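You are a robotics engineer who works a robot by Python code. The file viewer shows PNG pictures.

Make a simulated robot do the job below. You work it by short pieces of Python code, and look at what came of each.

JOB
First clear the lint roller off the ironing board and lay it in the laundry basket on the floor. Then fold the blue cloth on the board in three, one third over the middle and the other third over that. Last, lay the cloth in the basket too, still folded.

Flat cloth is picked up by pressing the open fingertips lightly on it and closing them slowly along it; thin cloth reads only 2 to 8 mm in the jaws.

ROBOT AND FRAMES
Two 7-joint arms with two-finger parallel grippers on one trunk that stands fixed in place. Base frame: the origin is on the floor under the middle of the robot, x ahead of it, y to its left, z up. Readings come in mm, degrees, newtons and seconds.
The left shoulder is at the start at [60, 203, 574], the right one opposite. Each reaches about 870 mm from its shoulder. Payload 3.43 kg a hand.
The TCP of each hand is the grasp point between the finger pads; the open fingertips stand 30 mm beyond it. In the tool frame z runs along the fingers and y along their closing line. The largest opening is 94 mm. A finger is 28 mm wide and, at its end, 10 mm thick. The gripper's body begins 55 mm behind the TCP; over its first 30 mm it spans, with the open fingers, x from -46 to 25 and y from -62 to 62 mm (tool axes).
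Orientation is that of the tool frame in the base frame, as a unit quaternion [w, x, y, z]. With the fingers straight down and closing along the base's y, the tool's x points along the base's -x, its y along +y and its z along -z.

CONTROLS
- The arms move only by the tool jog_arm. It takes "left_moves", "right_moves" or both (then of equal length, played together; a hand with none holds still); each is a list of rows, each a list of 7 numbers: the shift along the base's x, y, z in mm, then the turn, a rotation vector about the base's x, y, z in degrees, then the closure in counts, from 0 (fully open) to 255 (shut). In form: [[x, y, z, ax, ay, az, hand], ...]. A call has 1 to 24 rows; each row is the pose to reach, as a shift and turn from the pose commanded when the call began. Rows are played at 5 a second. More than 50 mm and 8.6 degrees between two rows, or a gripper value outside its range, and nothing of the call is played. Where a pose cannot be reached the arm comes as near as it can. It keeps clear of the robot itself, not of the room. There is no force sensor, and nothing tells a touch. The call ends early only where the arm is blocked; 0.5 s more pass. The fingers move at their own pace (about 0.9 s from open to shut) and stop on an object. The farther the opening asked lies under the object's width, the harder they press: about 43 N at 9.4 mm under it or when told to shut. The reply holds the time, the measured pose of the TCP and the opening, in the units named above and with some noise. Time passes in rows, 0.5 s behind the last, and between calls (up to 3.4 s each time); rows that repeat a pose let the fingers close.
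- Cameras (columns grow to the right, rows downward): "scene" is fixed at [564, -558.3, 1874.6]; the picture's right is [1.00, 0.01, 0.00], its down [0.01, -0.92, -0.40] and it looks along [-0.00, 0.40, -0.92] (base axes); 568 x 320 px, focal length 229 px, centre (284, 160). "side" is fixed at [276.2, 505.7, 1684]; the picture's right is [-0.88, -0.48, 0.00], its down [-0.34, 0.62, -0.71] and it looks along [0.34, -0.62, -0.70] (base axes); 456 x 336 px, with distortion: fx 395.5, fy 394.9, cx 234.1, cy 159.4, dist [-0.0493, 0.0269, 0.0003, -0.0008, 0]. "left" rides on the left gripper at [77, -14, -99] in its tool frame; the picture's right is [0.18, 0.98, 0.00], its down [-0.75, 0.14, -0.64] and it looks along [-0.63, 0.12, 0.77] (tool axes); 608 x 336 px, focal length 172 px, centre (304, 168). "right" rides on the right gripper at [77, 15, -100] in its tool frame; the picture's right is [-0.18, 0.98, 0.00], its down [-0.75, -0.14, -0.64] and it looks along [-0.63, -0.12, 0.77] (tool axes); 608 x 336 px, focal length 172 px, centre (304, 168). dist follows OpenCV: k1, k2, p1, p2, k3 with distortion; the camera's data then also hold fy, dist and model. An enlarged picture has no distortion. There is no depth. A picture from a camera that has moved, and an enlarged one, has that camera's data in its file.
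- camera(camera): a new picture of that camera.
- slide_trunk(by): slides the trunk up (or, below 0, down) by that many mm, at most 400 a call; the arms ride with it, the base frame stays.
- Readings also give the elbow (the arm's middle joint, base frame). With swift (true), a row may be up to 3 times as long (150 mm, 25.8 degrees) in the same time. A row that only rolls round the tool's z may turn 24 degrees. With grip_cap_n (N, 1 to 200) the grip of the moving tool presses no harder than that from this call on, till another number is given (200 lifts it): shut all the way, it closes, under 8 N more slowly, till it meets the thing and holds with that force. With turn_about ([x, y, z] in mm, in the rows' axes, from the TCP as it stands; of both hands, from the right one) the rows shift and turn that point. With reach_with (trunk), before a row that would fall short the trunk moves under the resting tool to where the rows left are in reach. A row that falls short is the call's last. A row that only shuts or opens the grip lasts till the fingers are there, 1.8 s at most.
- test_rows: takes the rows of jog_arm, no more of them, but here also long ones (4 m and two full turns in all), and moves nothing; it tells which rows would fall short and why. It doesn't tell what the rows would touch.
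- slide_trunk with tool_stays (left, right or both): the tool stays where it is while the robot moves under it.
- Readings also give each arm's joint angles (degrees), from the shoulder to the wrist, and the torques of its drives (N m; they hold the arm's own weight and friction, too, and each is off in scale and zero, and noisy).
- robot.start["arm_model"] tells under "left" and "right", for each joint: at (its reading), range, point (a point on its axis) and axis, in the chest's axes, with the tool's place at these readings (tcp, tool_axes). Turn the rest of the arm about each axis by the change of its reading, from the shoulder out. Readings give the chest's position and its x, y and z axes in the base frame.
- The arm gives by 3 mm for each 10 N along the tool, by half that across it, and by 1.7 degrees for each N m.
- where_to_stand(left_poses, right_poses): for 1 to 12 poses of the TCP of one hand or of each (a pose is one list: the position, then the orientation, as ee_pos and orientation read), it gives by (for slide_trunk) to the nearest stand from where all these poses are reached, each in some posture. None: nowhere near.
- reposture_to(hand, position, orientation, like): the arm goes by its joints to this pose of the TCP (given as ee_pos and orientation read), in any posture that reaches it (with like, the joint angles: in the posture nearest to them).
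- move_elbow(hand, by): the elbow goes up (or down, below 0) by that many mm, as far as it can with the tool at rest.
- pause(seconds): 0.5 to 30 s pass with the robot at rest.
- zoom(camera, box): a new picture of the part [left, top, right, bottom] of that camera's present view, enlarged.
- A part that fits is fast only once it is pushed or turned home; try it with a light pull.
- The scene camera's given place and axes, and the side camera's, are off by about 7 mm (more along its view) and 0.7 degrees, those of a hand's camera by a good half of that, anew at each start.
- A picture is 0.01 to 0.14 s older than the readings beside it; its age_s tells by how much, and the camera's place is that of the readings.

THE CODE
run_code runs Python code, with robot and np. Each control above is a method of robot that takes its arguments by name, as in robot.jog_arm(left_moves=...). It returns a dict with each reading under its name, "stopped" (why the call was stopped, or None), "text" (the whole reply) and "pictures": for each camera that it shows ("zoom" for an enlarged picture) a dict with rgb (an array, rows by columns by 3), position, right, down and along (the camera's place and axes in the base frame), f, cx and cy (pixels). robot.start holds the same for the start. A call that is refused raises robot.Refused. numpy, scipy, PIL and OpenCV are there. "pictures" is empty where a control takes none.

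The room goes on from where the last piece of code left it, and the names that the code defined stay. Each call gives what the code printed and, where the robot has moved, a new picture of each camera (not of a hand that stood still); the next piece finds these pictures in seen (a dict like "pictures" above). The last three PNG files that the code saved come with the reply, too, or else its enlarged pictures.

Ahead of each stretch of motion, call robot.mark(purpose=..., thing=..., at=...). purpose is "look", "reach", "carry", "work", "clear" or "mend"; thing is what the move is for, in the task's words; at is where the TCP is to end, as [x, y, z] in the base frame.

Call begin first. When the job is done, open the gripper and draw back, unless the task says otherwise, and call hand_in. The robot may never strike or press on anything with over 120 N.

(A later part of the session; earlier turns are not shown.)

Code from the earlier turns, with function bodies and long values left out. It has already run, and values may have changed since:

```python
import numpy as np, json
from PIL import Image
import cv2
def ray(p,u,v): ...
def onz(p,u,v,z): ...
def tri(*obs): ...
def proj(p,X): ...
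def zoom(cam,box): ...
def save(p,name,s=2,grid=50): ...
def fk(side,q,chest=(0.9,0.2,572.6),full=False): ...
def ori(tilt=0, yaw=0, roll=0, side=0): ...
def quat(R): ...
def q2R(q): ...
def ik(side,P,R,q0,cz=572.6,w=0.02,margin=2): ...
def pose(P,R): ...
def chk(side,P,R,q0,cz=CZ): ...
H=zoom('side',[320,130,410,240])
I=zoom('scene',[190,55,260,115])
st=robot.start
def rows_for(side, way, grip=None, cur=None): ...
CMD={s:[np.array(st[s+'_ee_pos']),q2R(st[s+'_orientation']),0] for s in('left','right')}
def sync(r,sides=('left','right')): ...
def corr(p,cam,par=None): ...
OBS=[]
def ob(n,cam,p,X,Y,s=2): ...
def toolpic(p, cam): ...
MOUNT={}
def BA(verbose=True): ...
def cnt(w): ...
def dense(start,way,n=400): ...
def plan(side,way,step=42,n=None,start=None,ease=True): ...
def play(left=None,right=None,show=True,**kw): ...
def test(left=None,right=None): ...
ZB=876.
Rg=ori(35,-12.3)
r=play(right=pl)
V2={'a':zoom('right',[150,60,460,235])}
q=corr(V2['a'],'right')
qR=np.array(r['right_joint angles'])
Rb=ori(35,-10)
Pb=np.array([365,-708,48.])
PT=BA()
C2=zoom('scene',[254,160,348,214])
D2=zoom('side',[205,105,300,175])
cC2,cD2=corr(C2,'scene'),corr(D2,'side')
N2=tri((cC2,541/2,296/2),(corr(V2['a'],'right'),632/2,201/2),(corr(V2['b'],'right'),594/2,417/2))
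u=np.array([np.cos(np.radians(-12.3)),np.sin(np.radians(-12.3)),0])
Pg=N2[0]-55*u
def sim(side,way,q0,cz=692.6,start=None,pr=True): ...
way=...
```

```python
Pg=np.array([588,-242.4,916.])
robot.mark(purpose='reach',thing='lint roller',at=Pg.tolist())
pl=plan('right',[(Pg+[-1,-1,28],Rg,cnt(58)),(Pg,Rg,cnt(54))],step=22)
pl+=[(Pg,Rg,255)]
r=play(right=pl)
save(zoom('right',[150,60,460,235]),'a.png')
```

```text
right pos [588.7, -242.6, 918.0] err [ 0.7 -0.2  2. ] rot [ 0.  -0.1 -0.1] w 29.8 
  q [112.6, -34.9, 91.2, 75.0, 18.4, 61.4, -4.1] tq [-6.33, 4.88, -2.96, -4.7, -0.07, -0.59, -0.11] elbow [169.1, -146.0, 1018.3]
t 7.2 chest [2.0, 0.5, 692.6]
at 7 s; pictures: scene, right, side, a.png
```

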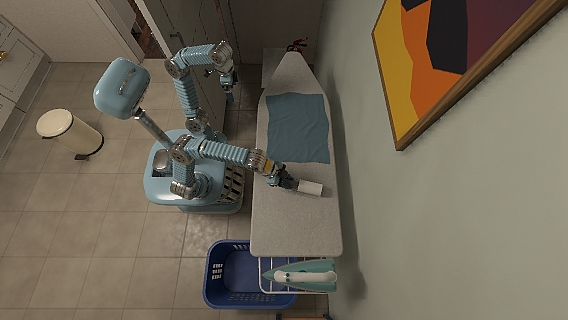

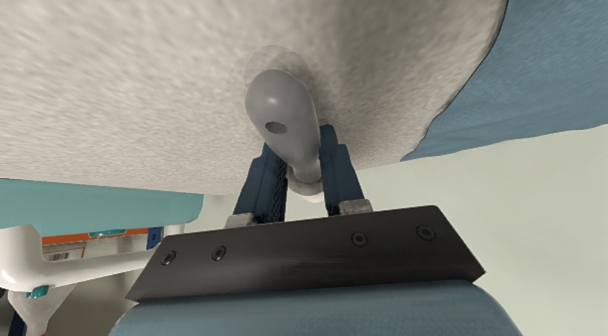

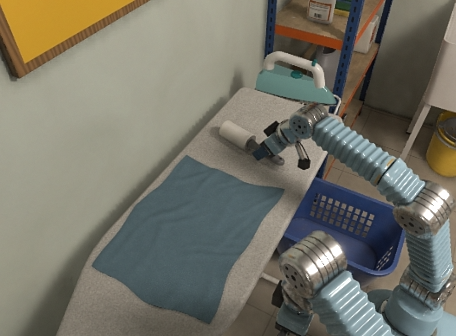

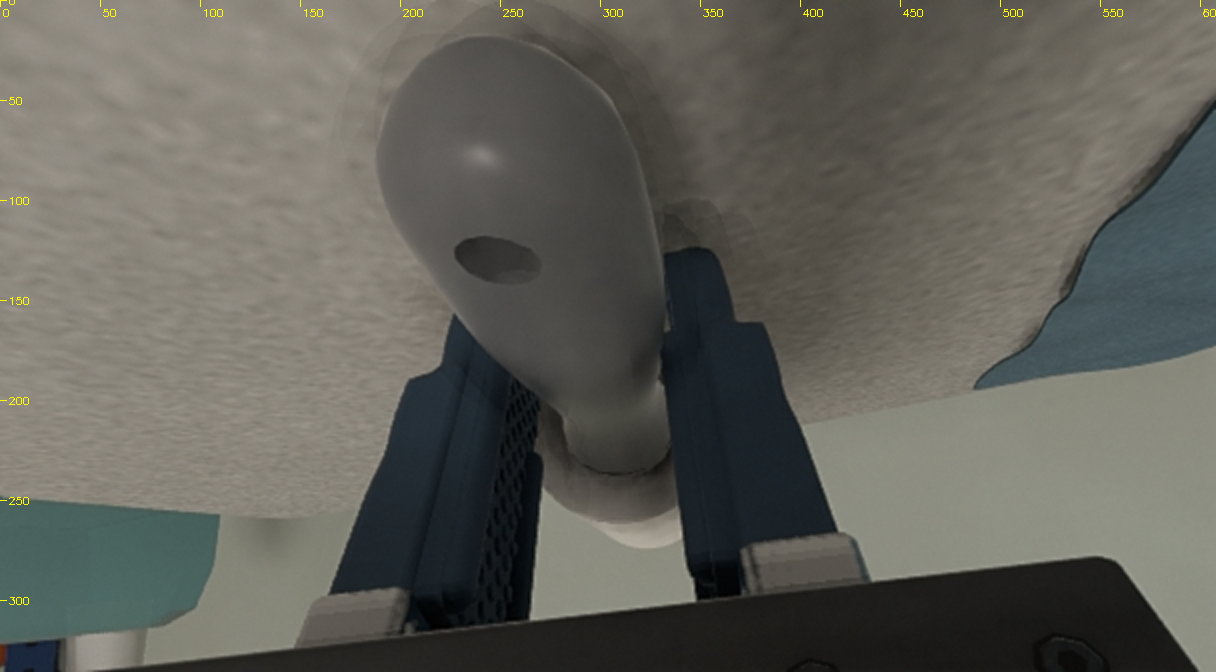

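```python
V3=zoom('right',[150,60,460,235]);ob('farR','right',V3,974,388)
held0=V3
Pb=np.array([372,-706,50.]);Rb=ori(35,-10)
way=[(Pg+[-45,8,50],Rg,255),(np.array([385,-245,975.]),ori(35,-20),255),(np.array([280,-470,925.]),ori(35,-48),255),(np.array([295,-610,720.]),ori(35,-40),255)]
test(right=way)
robot.mark(purpose='carry',thing='lint roller',at=Pb.tolist())
pl=plan('right',way,step=45);print(len(pl))
r=play(right=pl)
if not r['stopped']:
    r=robot.slide_trunk(by=-160);print(r['text'])
    for s in CMD: CMD[s][0]=CMD[s][0]+[0,0,-160]
```

```text
every row is in reach
18
right pos [293.0, -611.2, 722.0] err [-2.  -1.2  2. ] rot [ 0.3 -0.   0.1] w 28.8 
  q [57.6, -11.7, -2.0, 116.0, 7.8, 26.1, -30.2] tq [-1.02, -9.26, 1.69, -5.93, 0.08, -0.74, -0.06] elbow [40.7, -294.1, 1025.5]
t 11.8 chest [0.6, -0.2, 692.8]
time: 14.4
left_ee_pos: [320.1, 202.0, 822.4]
left_orientation: [-0.001, -0.001, 1.0, 0.0]
left_grip_width: 93.9
left_joint angles: [-2.2, -4.2, 28.1, 78.1, -16.9, 114.9, 24.1]
left_joint torques: [-2.37, -3.84, 2.3, -5.49, 0.13, 0.1, 0.03]
left_elbow: [64.7, 304.6, 867.1]
right_ee_pos: [292.2, -610.8, 563.2]
right_orientation: [0.283, 0.327, 0.896, -0.101]
right_grip_width: 28.8
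right_joint angles: [60.5, -11.6, 0.5, 116.0, 9.3, 26.1, -31.5]
right_joint torques: [-2.13, -8.79, 1.35, -5.52, 0.22, -0.86, -0.08]
right_elbow: [44.7, -292.9, 867.1]
trunk travel left (down, up): [-89.0, 161.0]
chest position: [1.9, -0.3, 533.5]
chest axes: [[1.0, 0.0, -0.0011], [0.0, 1.0, 0.0007], [0.0011, -0.0007, 1.0]]
at 14 s; pictures: scene, right, left, side, 067_zoom.png
```

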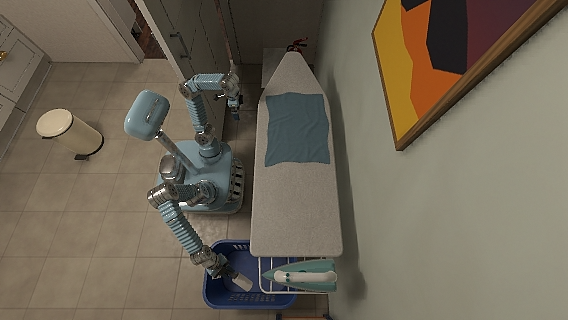

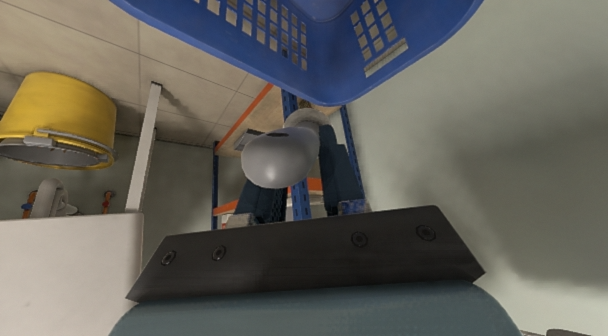

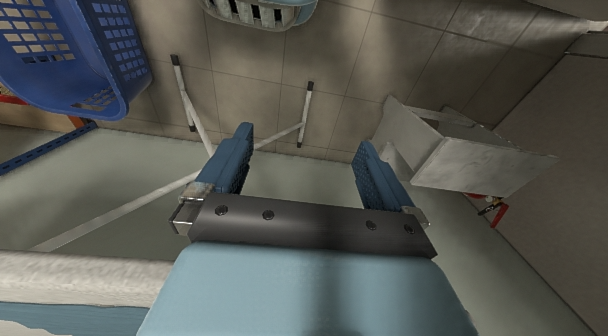

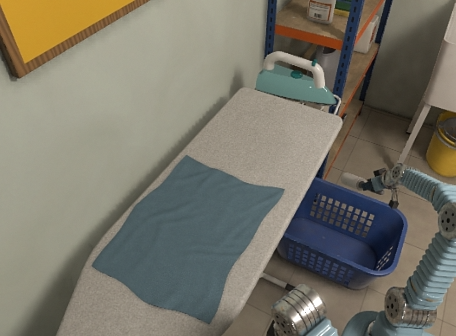

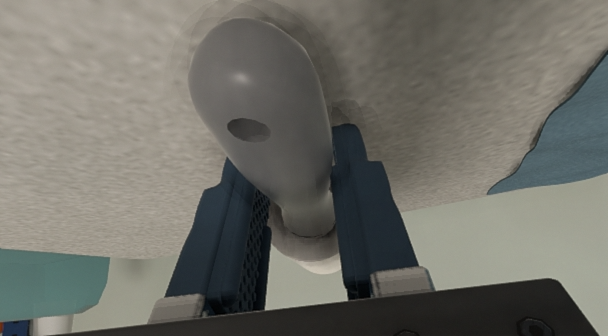

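```python
V4=zoom('right',[150,60,460,235]);C4=zoom('scene',[190,240,284,305]);D4=zoom('side',[325,150,415,215])
save(V4,'a.png');save(C4,'b.png');save(D4,'c.png');r4=r
```

```text
at 14 s; pictures: a.png, b.png, c.png
```

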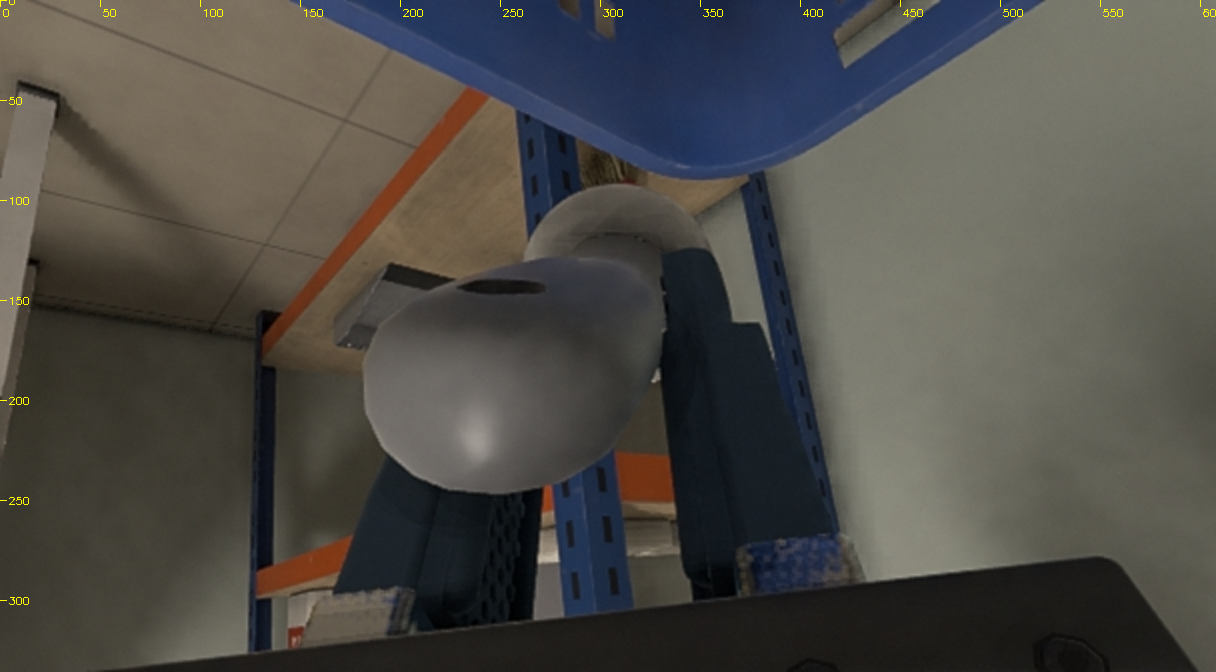

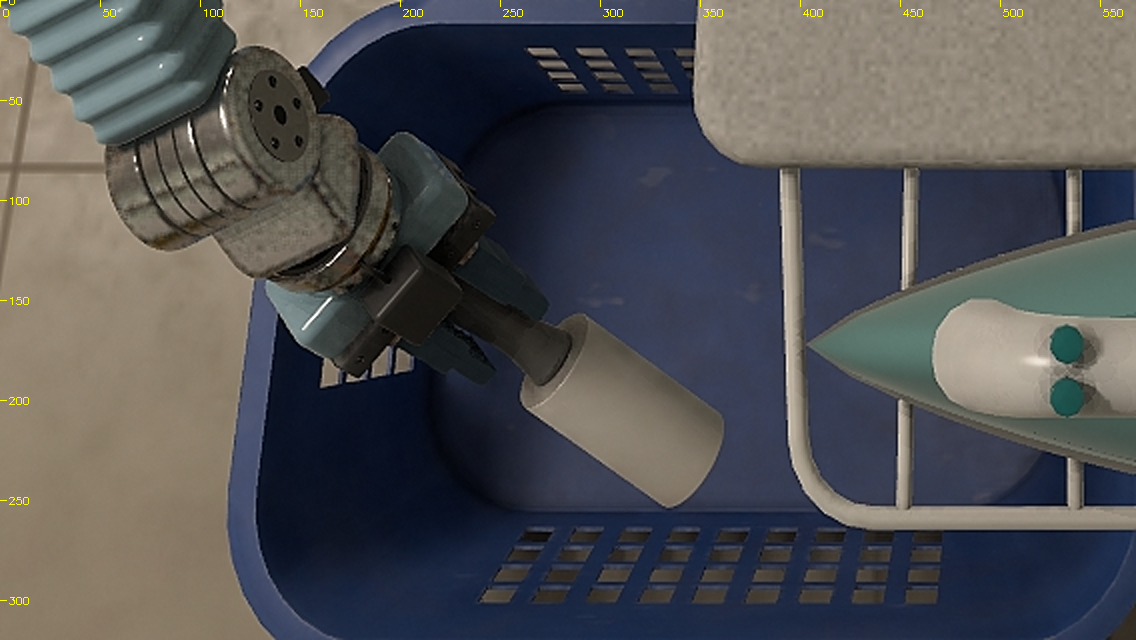

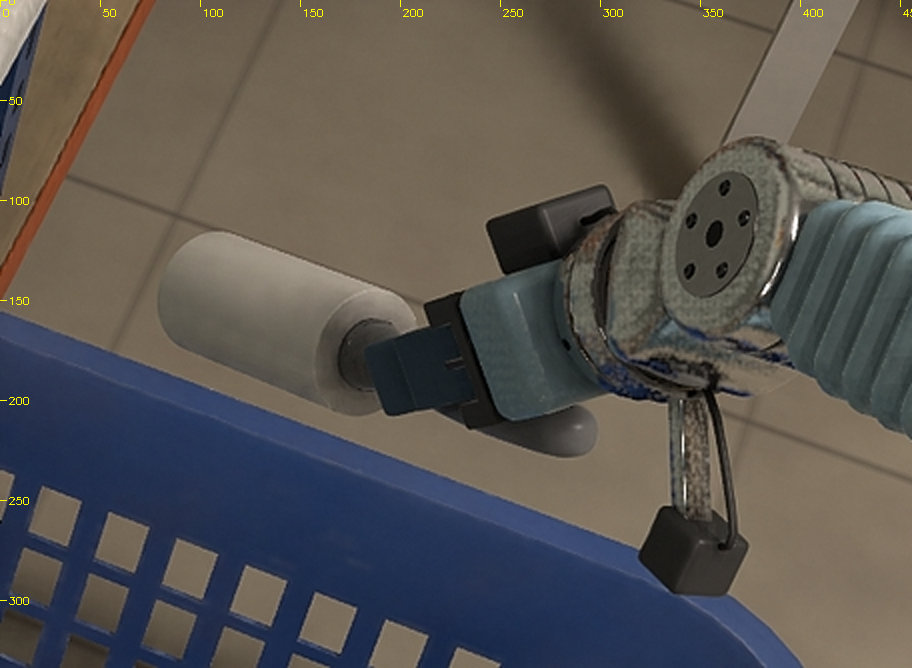

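```python
PT=BA(False);print(PT['farR'],PT['nearR'])
c4,d4,v4=corr(C4,'scene'),corr(D4,'side'),corr(V4,'right')
n=tri((c4,555/2,361/2),(d4,366/2,351/2),(v4,618/2,275/2));f=tri((c4,696/2,461/2),(d4,205/2,291/2));print(n,f)
d=f[0]-n[0];print('slant',np.degrees(np.arcsin(d[2]/np.linalg.norm(d))),np.linalg.norm(d),np.degrees(np.arctan2(d[1],d[0])))
Rt=q2R(r4['right_orientation']);P=np.array(r4['right_ee_pos'])
nt,ft=Rt.T@(n[0]-P),Rt.T@(f[0]-P);print(nt,ft)
for tilt in (35,45,50,55):
    R=ori(tilt,-10);print(tilt,'near',R@nt,'far',R@ft,'cam',R@np.array([77,15,-100]))
qR=np.array(r4['right_joint angles'])
Rb=ori(46,-10);Pb=np.array([372,-700,55.])
way=[(np.array([330,-665,380.]),ori(42,-22),255),(Pb+[0,0,120],Rb,255),(Pb,Rb,255)]
test(right=way);o=sim('right',way,qR,cz=533.5)
```

```text
[ 791.9 -146.3  879.2] [ 490.9 -163.1  878.2]
(array([ 329. , -638.2,  512.4]), [0.9, 2.6, 2.6]) (array([ 400.2, -689.6,  464.5]), [0.0, 0.0])
slant -28.611032721181335 100.0290457817128 -35.82589876847271
[-8.4  2.5 67.9] [-52.7   8.7 157.4]
35 near [ 45.6  -5.5 -50.8] far [132.9 -14.6 -98.7] cam [-116.    35.7   37.7]
45 near [ 53.6  -6.9 -42.1] far [147.8 -17.2 -74. ] cam [-120.7   36.5   16.3]
50 near [ 57.   -7.5 -37.2] far [153.6 -18.2 -60.8] cam [-121.6   36.7    5.3]
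55 near [ 59.9  -8.1 -32.1] far [158.2 -19.1 -47.1] cam [-121.6   36.7   -5.7]
every row is in reach
[ 302. -624.  522.] [ 57.  -6.  -6. 117.  23.  20. -50.] 0.0 elbow [  58. -324.  858.] wrist [ 203. -553.  689.]
[ 309. -636.  485.] [ 58.   0.  -7. 117.  45.  19. -76.] 0.0 elbow [  76. -352.  845.] wrist [ 202. -569.  649.]
[ 317. -648.  447.] [  63.    7.   -4.  115.   65.   20. -100.] 0.0 elbow [  92. -383.  827.] wrist [ 202. -586.  607.]
[ 324. -658.  409.] [  67.   13.   -2.  113.   78.   23. -118.] 0.0 elbow [ 104. -414.  804.] wrist [ 202. -603.  566.]
[ 332. -667.  370.] [  70.   20.   -1.  110.   86.   25. -130.] 0.0 elbow [ 114. -444.  776.] wrist [ 203. -617.  524.]
[ 341. -676.  332.] [  71.   27.    0.  106.   89.   27. -137.] 0.0 elbow [ 123. -469.  745.] wrist [ 209. -631.  484.]
[ 352. -685.  294.] [  71.   34.    1.  101.   91.   28. -141.] 0.0 elbow [ 132. -491.  711.] wrist [ 216. -644.  445.]
[ 362. -692.  255.] [  72.   41.    1.   95.   91.   30. -144.] 0.0 elbow [ 140. -509.  674.] wrist [ 222. -657.  403.]
[ 369. -698.  217.] [  72.   48.    1.   89.   90.   32. -145.] 0.0 elbow [ 146. -522.  636.] wrist [ 226. -667.  363.]
[ 372. -700.  176.] [  73.   55.    1.   83.   89.   34. -146.] 0.0 elbow [ 150. -531.  594.] wrist [ 226. -675.  320.]
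[ 372. -700.  135.] [  73.   61.    1.   77.   90.   34. -148.] 0.0 elbow [ 152. -535.  557.] wrist [ 226. -675.  280.]
[ 372. -700.   95.] [  74.   68.    1.   71.   89.   34. -148.] 0.0 elbow [ 154. -534.  516.] wrist [ 226. -675.  239.]
[ 372. -700.   55.] [  74.   75.    0.   63.   88.   35. -146.] 0.0 elbow [ 157. -529.  474.] wrist [ 226. -675.  199.]
at 14 s; pictures: scene, side
```

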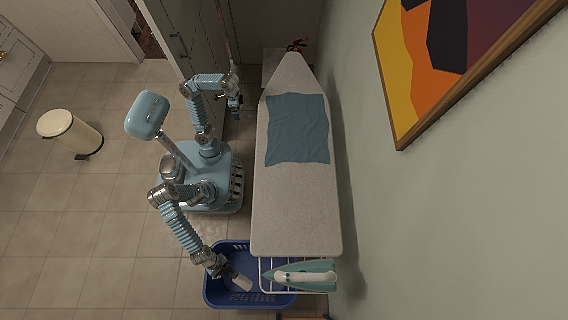

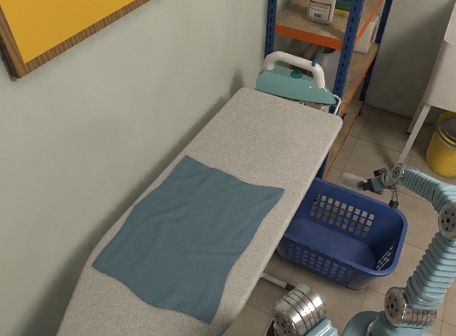

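```python
Pb=np.array([372,-702,55.])
robot.mark(purpose='carry',thing='lint roller',at=Pb.tolist())
pl=plan('right',[(np.array([330,-665,380.]),ori(42,-22),255),(Pb+[-2,2,125],Rb,255),(Pb+[0,0,58],Rb,255)],step=42)
pl+=[(Pb+[0,0,dz_],Rb,255) for dz_ in (42,28,16,7,0)]
r=play(right=pl)
save(zoom('right',[120,20,490,225]),'a.png');save(zoom('scene',[200,245,294,305]),'b.png')
```

```text
right pos [370.1, -702.9, 57.1] err [-1.9 -0.9  2.1] rot [ 0.3 -0.3  0.1] w 24.3 
  q [69.1, 75.1, -9.1, 62.1, 95.4, 40.7, -145.4] tq [-4.26, -17.72, 0.07, -3.19, 0.19, 0.68, -0.01] elbow [175.5, -524.3, 476.2]
t 18.8 chest [2.1, -0.7, 533.7]
at 19 s; pictures: scene, right, side, a.png, b.png
```

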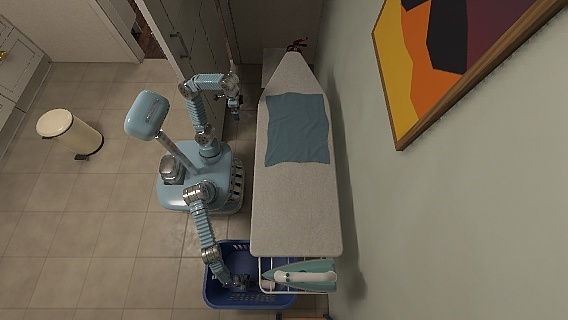

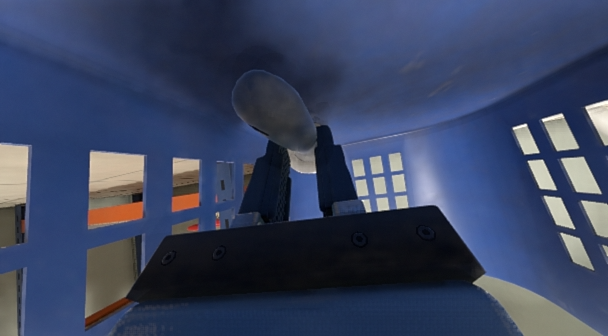

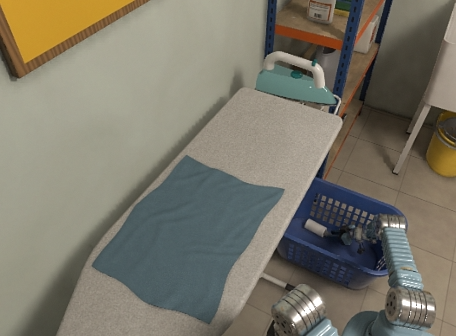

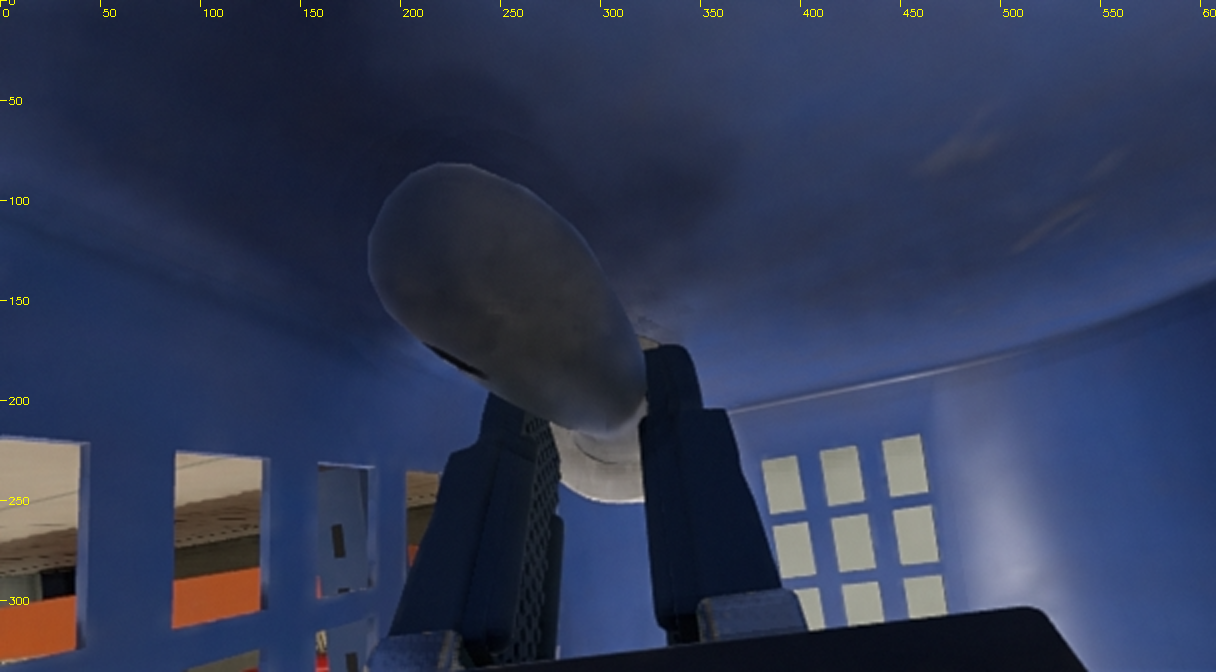

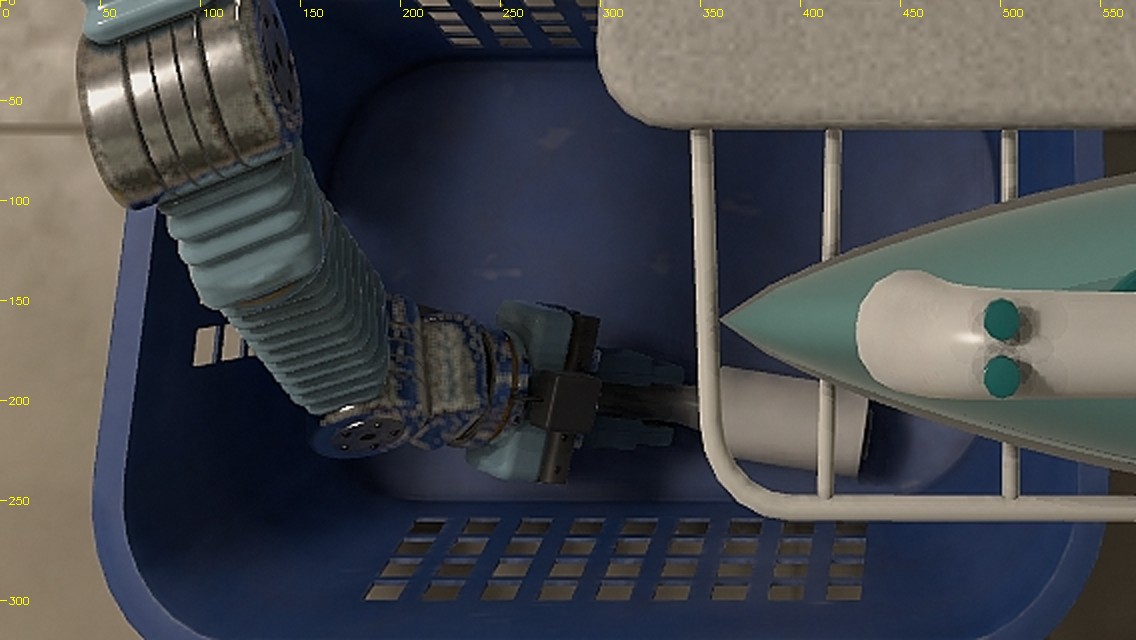

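```python
qR=np.array(r['right_joint angles'])
wayup=[(Pb+[-12,4,70],Rb,cnt(58)),(np.array([345,-680,330.]),ori(42,-15),cnt(58)),(np.array([330,-640,600.]),ori(38,-22),cnt(58)),(np.array([340,-570,820.]),ori(35,-25),cnt(55))]
o=sim('right',wayup,qR,cz=533.5,pr=False);print(o[-1].round())
Rf=ori(48);Pf=np.array([772,-120,879.])-30*Rf[:,2]-14*Rf[:,0]
w2=[(np.array([480,-380,990.]),ori(40,-15),0),(np.array([650,-180,975.]),ori(46,-3),0),(Pf,Rf,0)]
o2=sim('right',w2,o[-1],start=(np.array([340,-570,980.]),ori(35,-25),0))
dd=np.array([0,0,-160.])
test(right=wayup+[(p+dd,R,g) for p,R,g in w2])
```

```text
[ 46. -11.   4.  70.  -2.  74. -22.]
[ 363. -537.  983.] [ 44. -12.   9.  73.  -4.  72. -18.] 0.0 elbow [  37. -291. 1027.] wrist [ 252. -490. 1151.]
[ 386. -504.  986.] [ 43. -13.  14.  76.  -7.  71. -13.] 0.0 elbow [  35. -286. 1028.] wrist [ 272. -460. 1152.]
[ 410. -472.  988.] [ 42. -13.  20.  77.  -9.  69.  -8.] 0.0 elbow [  37. -284. 1028.] wrist [ 292. -430. 1152.]
[ 434. -440.  989.] [ 41. -12.  25.  78. -13.  68.  -3.] 0.0 elbow [  42. -286. 1028.] wrist [ 312. -401. 1152.]
[ 458. -408.  990.] [ 40. -10.  31.  78. -17.  67.   2.] 0.0 elbow [  50. -290. 1027.] wrist [ 333. -372. 1151.]
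[ 483. -377.  990.] [ 38.  -7.  36.  78. -22.  67.   8.] 0.0 elbow [  64. -298. 1025.] wrist [ 354. -343. 1149.]
[ 507. -344.  990.] [ 35.  -3.  41.  77. -29.  67.  15.] 0.0 elbow [  82. -308. 1022.] wrist [ 376. -314. 1146.]
[ 531. -312.  988.] [ 30.   2.  45.  75. -36.  68.  21.] 0.0 elbow [ 105. -317. 1016.] wrist [ 396. -286. 1143.]
[ 556. -280.  987.] [ 24.   7.  46.  73. -43.  69.  26.] 0.0 elbow [ 133. -322. 1009.] wrist [ 418. -258. 1139.]
[ 580. -249.  984.] [ 18.  13.  47.  70. -49.  70.  29.] 0.0 elbow [ 164. -321. 1001.] wrist [ 439. -231. 1135.]
[ 607. -219.  981.] [ 12.  18.  46.  66. -54.  71.  31.] 0.0 elbow [ 196. -312.  992.] wrist [ 463. -205. 1129.]
[ 636. -191.  977.] [  6.  25.  45.  61. -59.  72.  31.] 0.0 elbow [ 229. -297.  980.] wrist [ 490. -182. 1123.]
[ 667. -168.  970.] [  0.  31.  44.  53. -62.  72.  30.] 0.0 elbow [ 261. -276.  965.] wrist [ 518. -162. 1114.]
[ 699. -148.  954.] [ -3.  37.  42.  47. -65.  71.  29.] 0.0 elbow [ 288. -255.  948.] wrist [ 548. -144. 1096.]
[ 729. -133.  932.] [ -6.  43.  41.  40. -67.  70.  27.] 0.0 elbow [ 313. -233.  928.] wrist [ 577. -131. 1073.]
[ 759. -120.  909.] [ -9.  51.  40.  31. -68.  69.  23.] 0.0 elbow [ 336. -205.  902.] wrist [ 606. -120. 1049.]
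every row is in reach
at 19 s; pictures: scene, side
```

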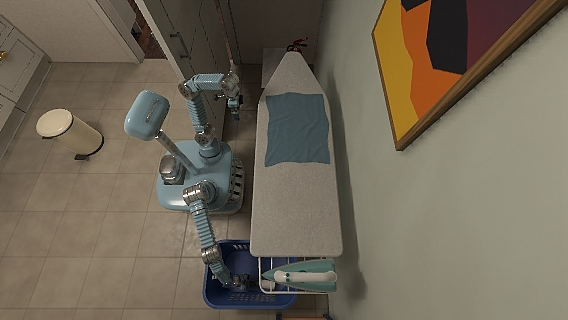

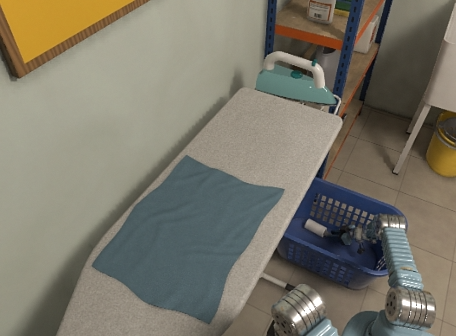

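```python
robot.mark(purpose='clear',thing='lint roller',at=[340,-570,820])
pl=[(Pb,Rb,cnt(34)),(Pb,Rb,cnt(48)),(Pb+[0,0,2],Rb,cnt(58))]
pl+=plan('right',wayup,step=47,start=(Pb+[0,0,2],Rb,cnt(58)));print(len(pl))
r=play(right=pl)
if not r['stopped']:
    robot.mark(purpose='reach',thing='blue cloth',at=Pf.tolist())
    r=robot.slide_trunk(by=160);print(r['text'])
    for s in CMD: CMD[s][0]=CMD[s][0]+[0,0,160]
A2=zoom('scene',[222,86,382,176]);B2=zoom('side',[75,145,305,336]);F2=zoom('side',[275,175,410,290]);save(F2,'a.png')
```

```text
21
right pos [336.4, -570.2, 820.4] err [-3.6 -0.2  0.4] rot [ 0.3 -0.1  0.1] w 55.1 
  q [40.6, -11.5, 0.5, 70.8, -2.8, 74.2, -21.4] tq [-1.7, -7.77, 2.14, -5.01, 0.14, -0.73, -0.05] elbow [31.3, -297.0, 866.3]
t 24.9 chest [1.9, -0.2, 533.7]
time: 27.4
left_ee_pos: [320.0, 202.4, 982.3]
left_orientation: [-0.001, -0.001, 1.0, 0.0]
left_grip_width: 93.9
left_joint angles: [-2.0, -4.2, 28.3, 78.2, -16.8, 114.8, 24.2]
left_joint torques: [-3.15, -3.16, 2.62, -6.02, 0.06, 0.27, 0.07]
left_elbow: [63.5, 305.3, 1022.6]
right_ee_pos: [336.0, -569.8, 980.4]
right_orientation: [0.295, 0.206, 0.931, -0.063]
right_grip_width: 55.1
right_joint angles: [43.3, -11.6, 2.2, 70.9, -1.8, 74.2, -22.2]
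right_joint torques: [-2.05, -7.05, 2.27, -5.39, 0.15, -0.57, -0.03]
right_elbow: [38.3, -296.5, 1026.5]
trunk travel left (down, up): [-249.0, 1.0]
chest position: [0.9, -0.7, 693.7]
chest axes: [[1.0, 0.0, -0.0011], [0.0, 1.0, 0.0006], [0.0011, -0.0006, 1.0]]
at 27 s; pictures: scene, right, left, side, a.png
```

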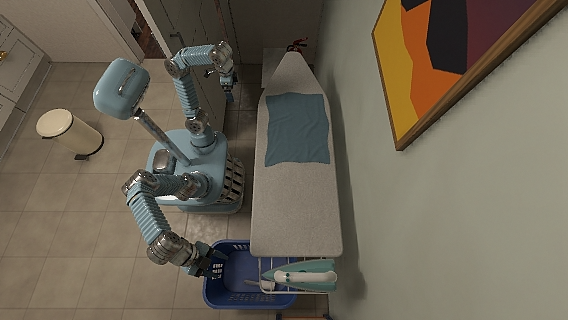

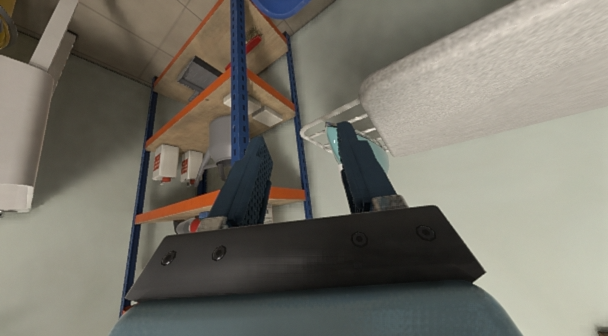

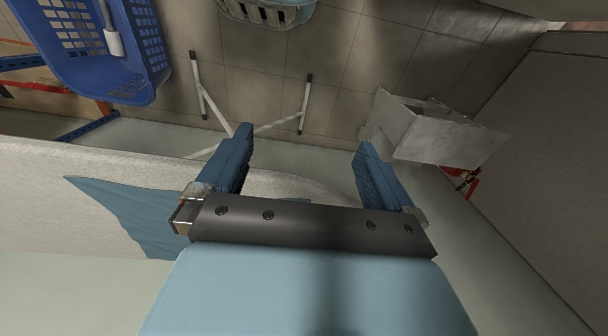

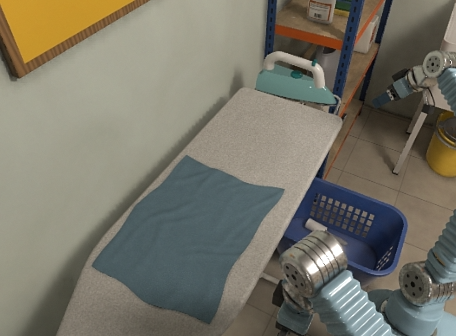

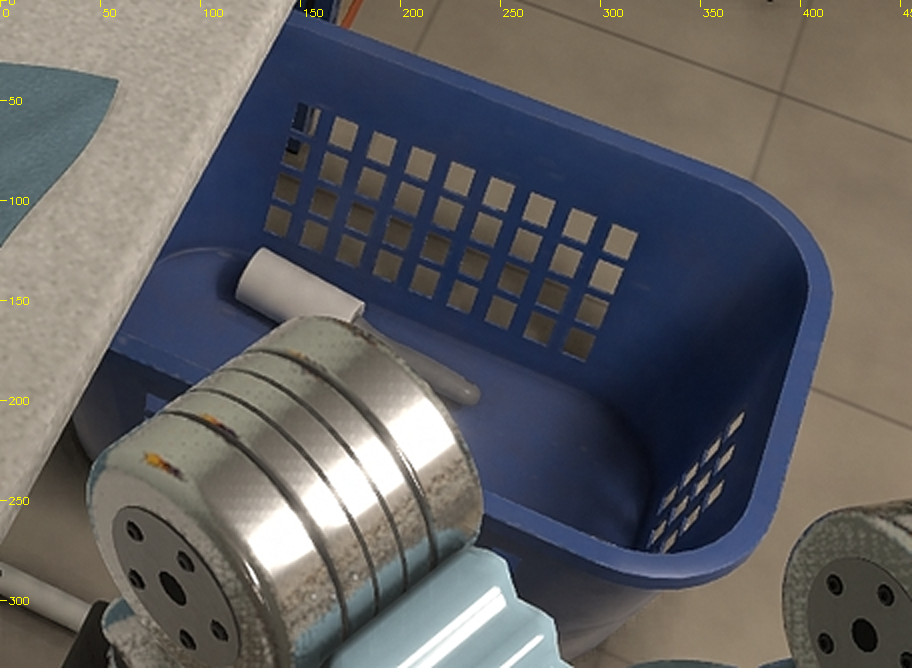

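```python
def ortho(p,cam,z=879,xr=(420,840),yr=(-220,320),s=2.0,marks=()):
    q=corr(p,cam)
    # picture: right = -y (robot's view), up = +x
    ys=np.arange(yr[1],yr[0],-1/s);xs=np.arange(xr[1],xr[0],-1/s)
    Y,X=np.meshgrid(ys,xs);W=np.stack([X,Y,np.full_like(X,z)],-1)-q['position']
    d=W@q['along'];u=q['cx']+q['f']*(W@q['right'])/d-.5;v=q['cy']+q['f']*(W@q['down'])/d-.5
    u[d<1]=-9
    im=cv2.remap(p['rgb'],u.astype('f4'),v.astype('f4'),cv2.INTER_CUBIC)
    im=np.clip(im.astype(float)*1.35,0,255).astype('u1')
    for x in range(int(np.ceil(xr[0]/50)*50),xr[1],50):
        for y in range(int(np.ceil(yr[0]/50)*50),yr[1],50):
            c=(int((yr[1]-y)*s),int((xr[1]-x)*s));cv2.drawMarker(im,c,(255,255,0),cv2.MARKER_CROSS,5,1)
        cv2.putText(im,str(x),(2,int((xr[1]-x)*s)+4),0,0.45,(255,255,0),1)
    for y in range(int(np.ceil(yr[0]/50)*50),yr[1],50): cv2.putText(im,str(y),(int((yr[1]-y)*s)-12,12),0,0.45,(255,255,0),1)
    for m in marks: cv2.circle(im,(int((yr[1]-m[1])*s),int((xr[1]-m[0])*s)),4,(255,0,0),1)
    return im
def so(p,cam,name,**k): Image.fromarray(ortho(p,cam,**k)).save(name)
so(A2,'scene','a.png');so(B2,'side','b.png')
im=ortho(A2,'scene').astype(int);m=(im[...,2]-im[...,0]>8)
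for y in range(-140,250,20):
    col=m[:,int((320-y)*2)];ii=np.where(col)[0];print(y,840-ii.max()/2,840-ii.min()/2,(ii.max()-ii.min())/2)
for x in range(500,790,25):
    row=m[int((840-x)*2)];ii=np.where(row)[0];print(x,320-ii.max()/2,320-ii.min()/2)
```

```text
-140 488.0 791.0 303.0
-120 488.5 791.5 303.0
-100 491.5 791.5 300.0
-80 495.0 789.5 294.5
-60 498.0 788.0 290.0
-40 499.0 787.0 288.0
-20 498.5 788.0 289.5
0 497.0 790.5 293.5
20 496.5 795.0 298.5
40 496.5 798.0 301.5
60 498.5 800.5 302.0
80 500.5 800.5 300.0
100 502.5 797.5 295.0
120 501.5 793.0 291.5
140 499.0 789.5 290.5
160 493.5 786.5 293.0
180 488.0 786.0 298.0
200 483.5 786.0 302.5
220 481.5 785.0 303.5
240 483.0 782.5 299.5
500 -160.5 242.5
525 -154.0 244.5
550 -143.5 248.5
575 -135.5 257.0
600 -134.0 265.5
625 -135.5 265.5
650 -138.5 262.5
675 -137.0 257.0
700 -135.5 254.0
725 -135.5 255.5
750 -139.5 257.5
775 -144.5 257.5
at 27 s; pictures: a.png, b.png
```

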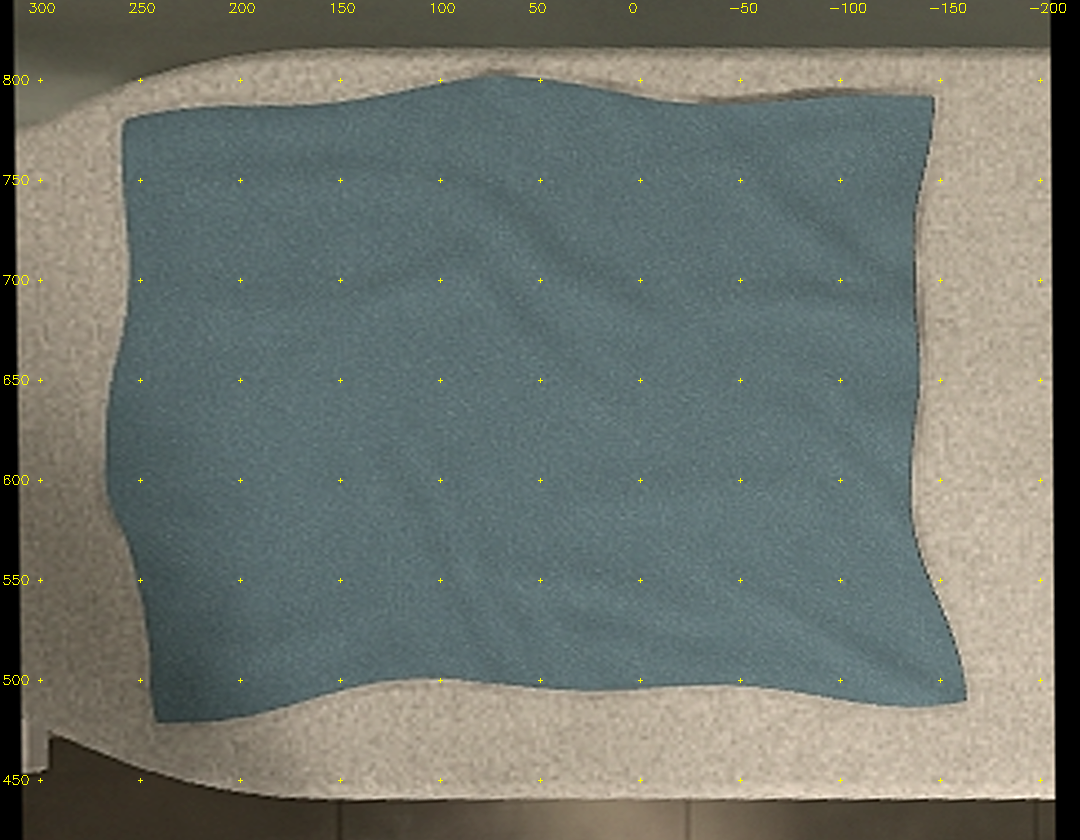

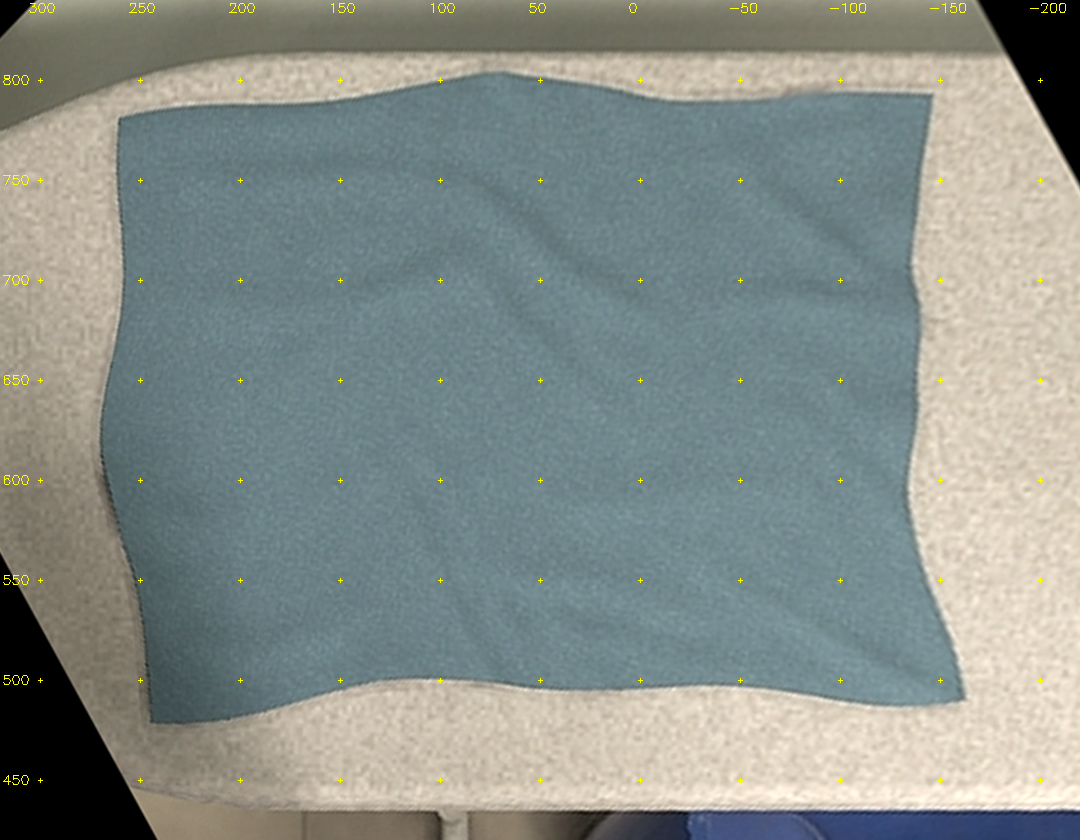

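```python
def drawtool(p,cam,P,R,name,side):
    q=corr(p,cam);im=cv2.resize(p['rgb'],None,fx=2,fy=2,interpolation=cv2.INTER_CUBIC)
    m=MOUNT[side];c=m['position']
    for a in(-14,14):
        for b in(-14,14):
            for d in(0,-28):
                X=P+R@(c+a*m['right']+b*m['down']+d*m['along']);u=proj(q,X)*2
                cv2.circle(im,(int(u[0]),int(u[1])),3,(255,0,0) if d==0 else (0,255,0),-1)
    for a in(-13.5,13.5):
        for b in(-47,47,-57,57):
            u=proj(q,P+R@np.array([a,b,30]))*2;cv2.circle(im,(int(u[0]),int(u[1])),2,(255,255,0),-1)
    Image.fromarray(im).save(name)
drawtool(I,'scene',np.array(st['left_ee_pos']),q2R(st['left_orientation']),'a.png','left')
drawtool(H,'side',np.array(st['right_ee_pos']),q2R(st['right_orientation']),'b.png','right')
def tipP(x,y,z,R): return np.array([x,y,z],float)-30*R[:,2]-13.5*R[:,0]
Rf=ori(50)
for s in('left','right'):
    m=MOUNT[s];print(s,min((tipP(0,0,0,Rf)+Rf@(m['position']+a*m['right']+b*m['down']+d*m['along']))[2] for a in(-14,14) for b in(-14,14) for d in(0,-28)))
wl=[(np.array([470,210,1005.]),ori(22),cnt(75)),(np.array([640,220,975.]),ori(44),cnt(60)),(tipP(760,224,905,Rf),Rf,cnt(56))]
wr=[(np.array([470,-385,995.]),ori(40,-15),cnt(56)),(np.array([645,-175,975.]),ori(47,-3),cnt(56)),(tipP(764,-110,905,Rf),Rf,cnt(56))]
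test(left=wl+[(tipP(766,224,875,Rf),Rf,0),(tipP(766,198,875,Rf),Rf,0),(tipP(755,198,920,Rf),Rf,0),(tipP(690,198,975,Rf),Rf,0),(tipP(600,198,905,Rf),Rf,0)],
     right=wr+[(tipP(774,-110,875,Rf),Rf,0),(tipP(774,-84,875,Rf),Rf,0),(tipP(763,-84,920,Rf),Rf,0),(tipP(690,-84,975,Rf),Rf,0),(tipP(600,-84,905,Rf),Rf,0)])
o=sim('left',wl+[(tipP(766,198,875,Rf),Rf,0)],r['left_joint angles'])
```

```text
left 19.189119275949505
right 19.301514387946916
right hand would fall short: row 6 (row 6: the arm is stretched; short by 6.0 mm and 0.0 degrees; another posture of the arm reaches the last pose; with reach_with the robot looks for a place from which the rows are in reach)
[359. 205. 992.] [ -3.  -0.  29.  72. -22. 112.  23.] 0.0 elbow [  91.  303. 1023.] wrist [ 339.  204. 1198.]
[ 398.  206. 1000.] [ -3.   4.  29.  68. -26. 108.  22.] 0.0 elbow [ 112.  300. 1021.] wrist [ 357.  206. 1203.]
[ 439.  208. 1004.] [ -4.   7.  29.  64. -30. 103.  21.] 0.0 elbow [ 132.  297. 1018.] wrist [ 377.  208. 1202.]
[ 479.  210. 1005.] [ -4.  10.  29.  62. -33.  97.  20.] 0.0 elbow [ 149.  295. 1014.] wrist [ 398.  210. 1195.]
[ 518.  213. 1002.] [ -3.  13.  28.  60. -36.  91.  19.] 0.0 elbow [ 166.  293. 1010.] wrist [ 420.  213. 1184.]
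[558. 215. 995.] [ -2.  16.  28.  59. -38.  83.  18.] 0.0 elbow [ 183.  293. 1004.] wrist [ 445.  215. 1168.]
[597. 218. 986.] [ -1.  18.  27.  59. -40.  76.  18.] 0.0 elbow [198. 292. 997.] wrist [ 469.  217. 1148.]
[635. 220. 976.] [ -1.  21.  27.  58. -42.  68.  18.] 0.0 elbow [215. 291. 989.] wrist [ 494.  220. 1127.]
[675. 222. 966.] [ -1.  27.  26.  51. -44.  66.  17.] 0.0 elbow [247. 283. 973.] wrist [ 528.  221. 1112.]
[713. 223. 955.] [ -3.  34.  25.  42. -46.  65.  14.] 0.0 elbow [281. 269. 952.] wrist [ 561.  223. 1096.]
[746. 224. 934.] [ -2.  39.  25.  39. -47.  61.  13.] 0.0 elbow [302. 263. 933.] wrist [ 588.  224. 1067.]
[752. 198. 905.] [ -3.  38.  23.  47. -49.  55.  19.] 0.0 elbow [299. 263. 936.] wrist [ 594.  198. 1038.]
at 27 s; pictures: scene, side, a.png, b.png
```

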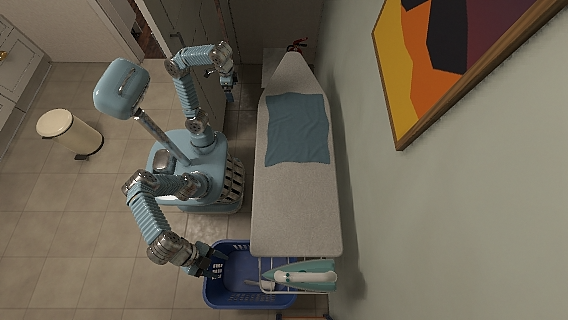

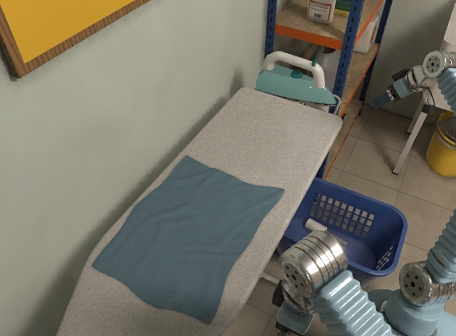

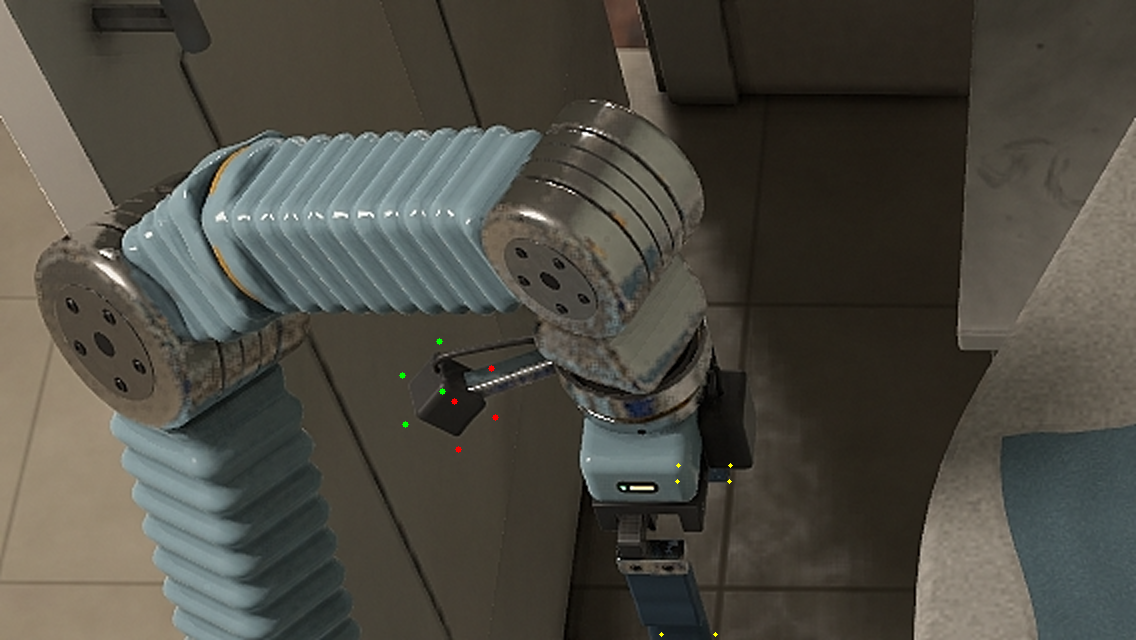

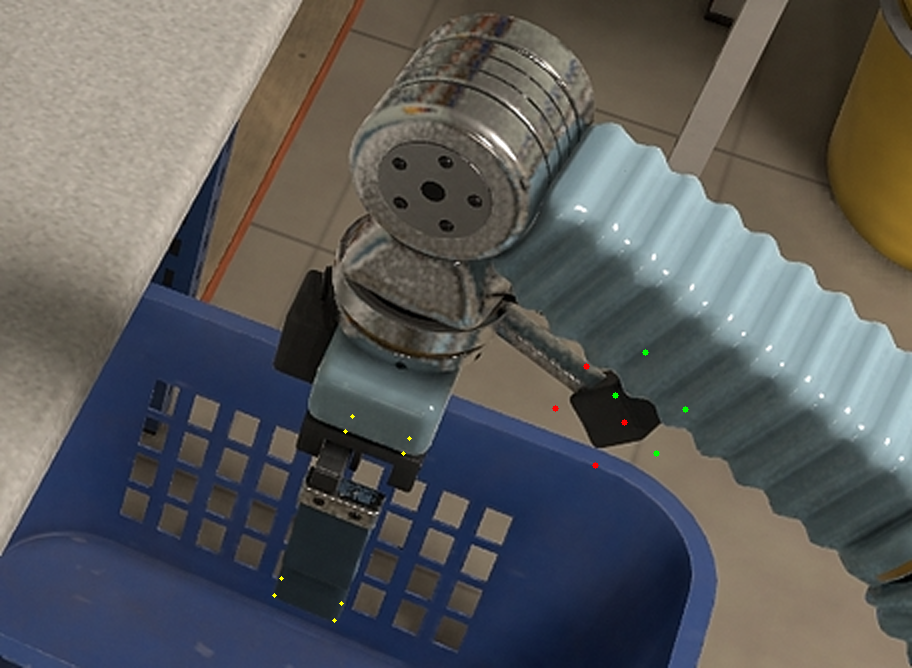

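```python
Rf=ori(53)
wl=[(np.array([470,210,1005.]),ori(22),cnt(75)),(np.array([640,220,972.]),ori(46),cnt(60)),(tipP(756,224,900,Rf),Rf,cnt(56))]
wr=[(np.array([470,-385,995.]),ori(41,-15),cnt(56)),(np.array([645,-175,972.]),ori(49,-3),cnt(56)),(tipP(764,-110,900,Rf),Rf,cnt(56))]
test(left=wl+[(tipP(767,224,875,Rf),Rf,0),(tipP(767,198,875,Rf),Rf,0),(tipP(752,198,915,Rf),Rf,0),(tipP(690,198,955,Rf),Rf,0),(tipP(600,198,905,Rf),Rf,0)],
     right=wr+[(tipP(776,-110,875,Rf),Rf,0),(tipP(776,-84,875,Rf),Rf,0),(tipP(760,-84,915,Rf),Rf,0),(tipP(690,-84,955,Rf),Rf,0),(tipP(600,-84,905,Rf),Rf,0)])
robot.mark(purpose='reach',thing='blue cloth',at=tipP(776,-110,879,Rf).tolist())
r=play(left=plan('left',wl,n=18),right=plan('right',wr,n=18))
VL=zoom('left',[130,20,480,215]);VR=zoom('right',[130,20,480,215]);save(VL,'a.png');save(VR,'b.png');r5=r
```

```text
every row is in reach
left pos [738.6, 223.1, 930.1] err [-1.6 -0.9  1.3] rot [0.  0.  0.3] w 56.4 
  q [0.3, 33.4, 24.7, 50.7, -48.1, 52.8, 18.5] tq [-8.86, -12.27, 3.8, -6.65, -0.02, -0.65, 0.01] elbow [275.4, 280.9, 951.8]
right pos [744.3, -109.3, 931.3] err [-3.9  0.7  2.5] rot [ 0.2  0.  -0.2] w 55.1 
  q [-5.9, 44.3, 43.5, 44.0, -73.4, 63.8, 32.2] tq [-9.75, -15.01, 4.11, -3.47, -0.48, -0.84, -0.05] elbow [314.0, -230.1, 924.4]
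t 32.7 chest [2.3, -0.3, 693.1]
at 33 s; pictures: scene, right, left, side, a.png, b.png
```

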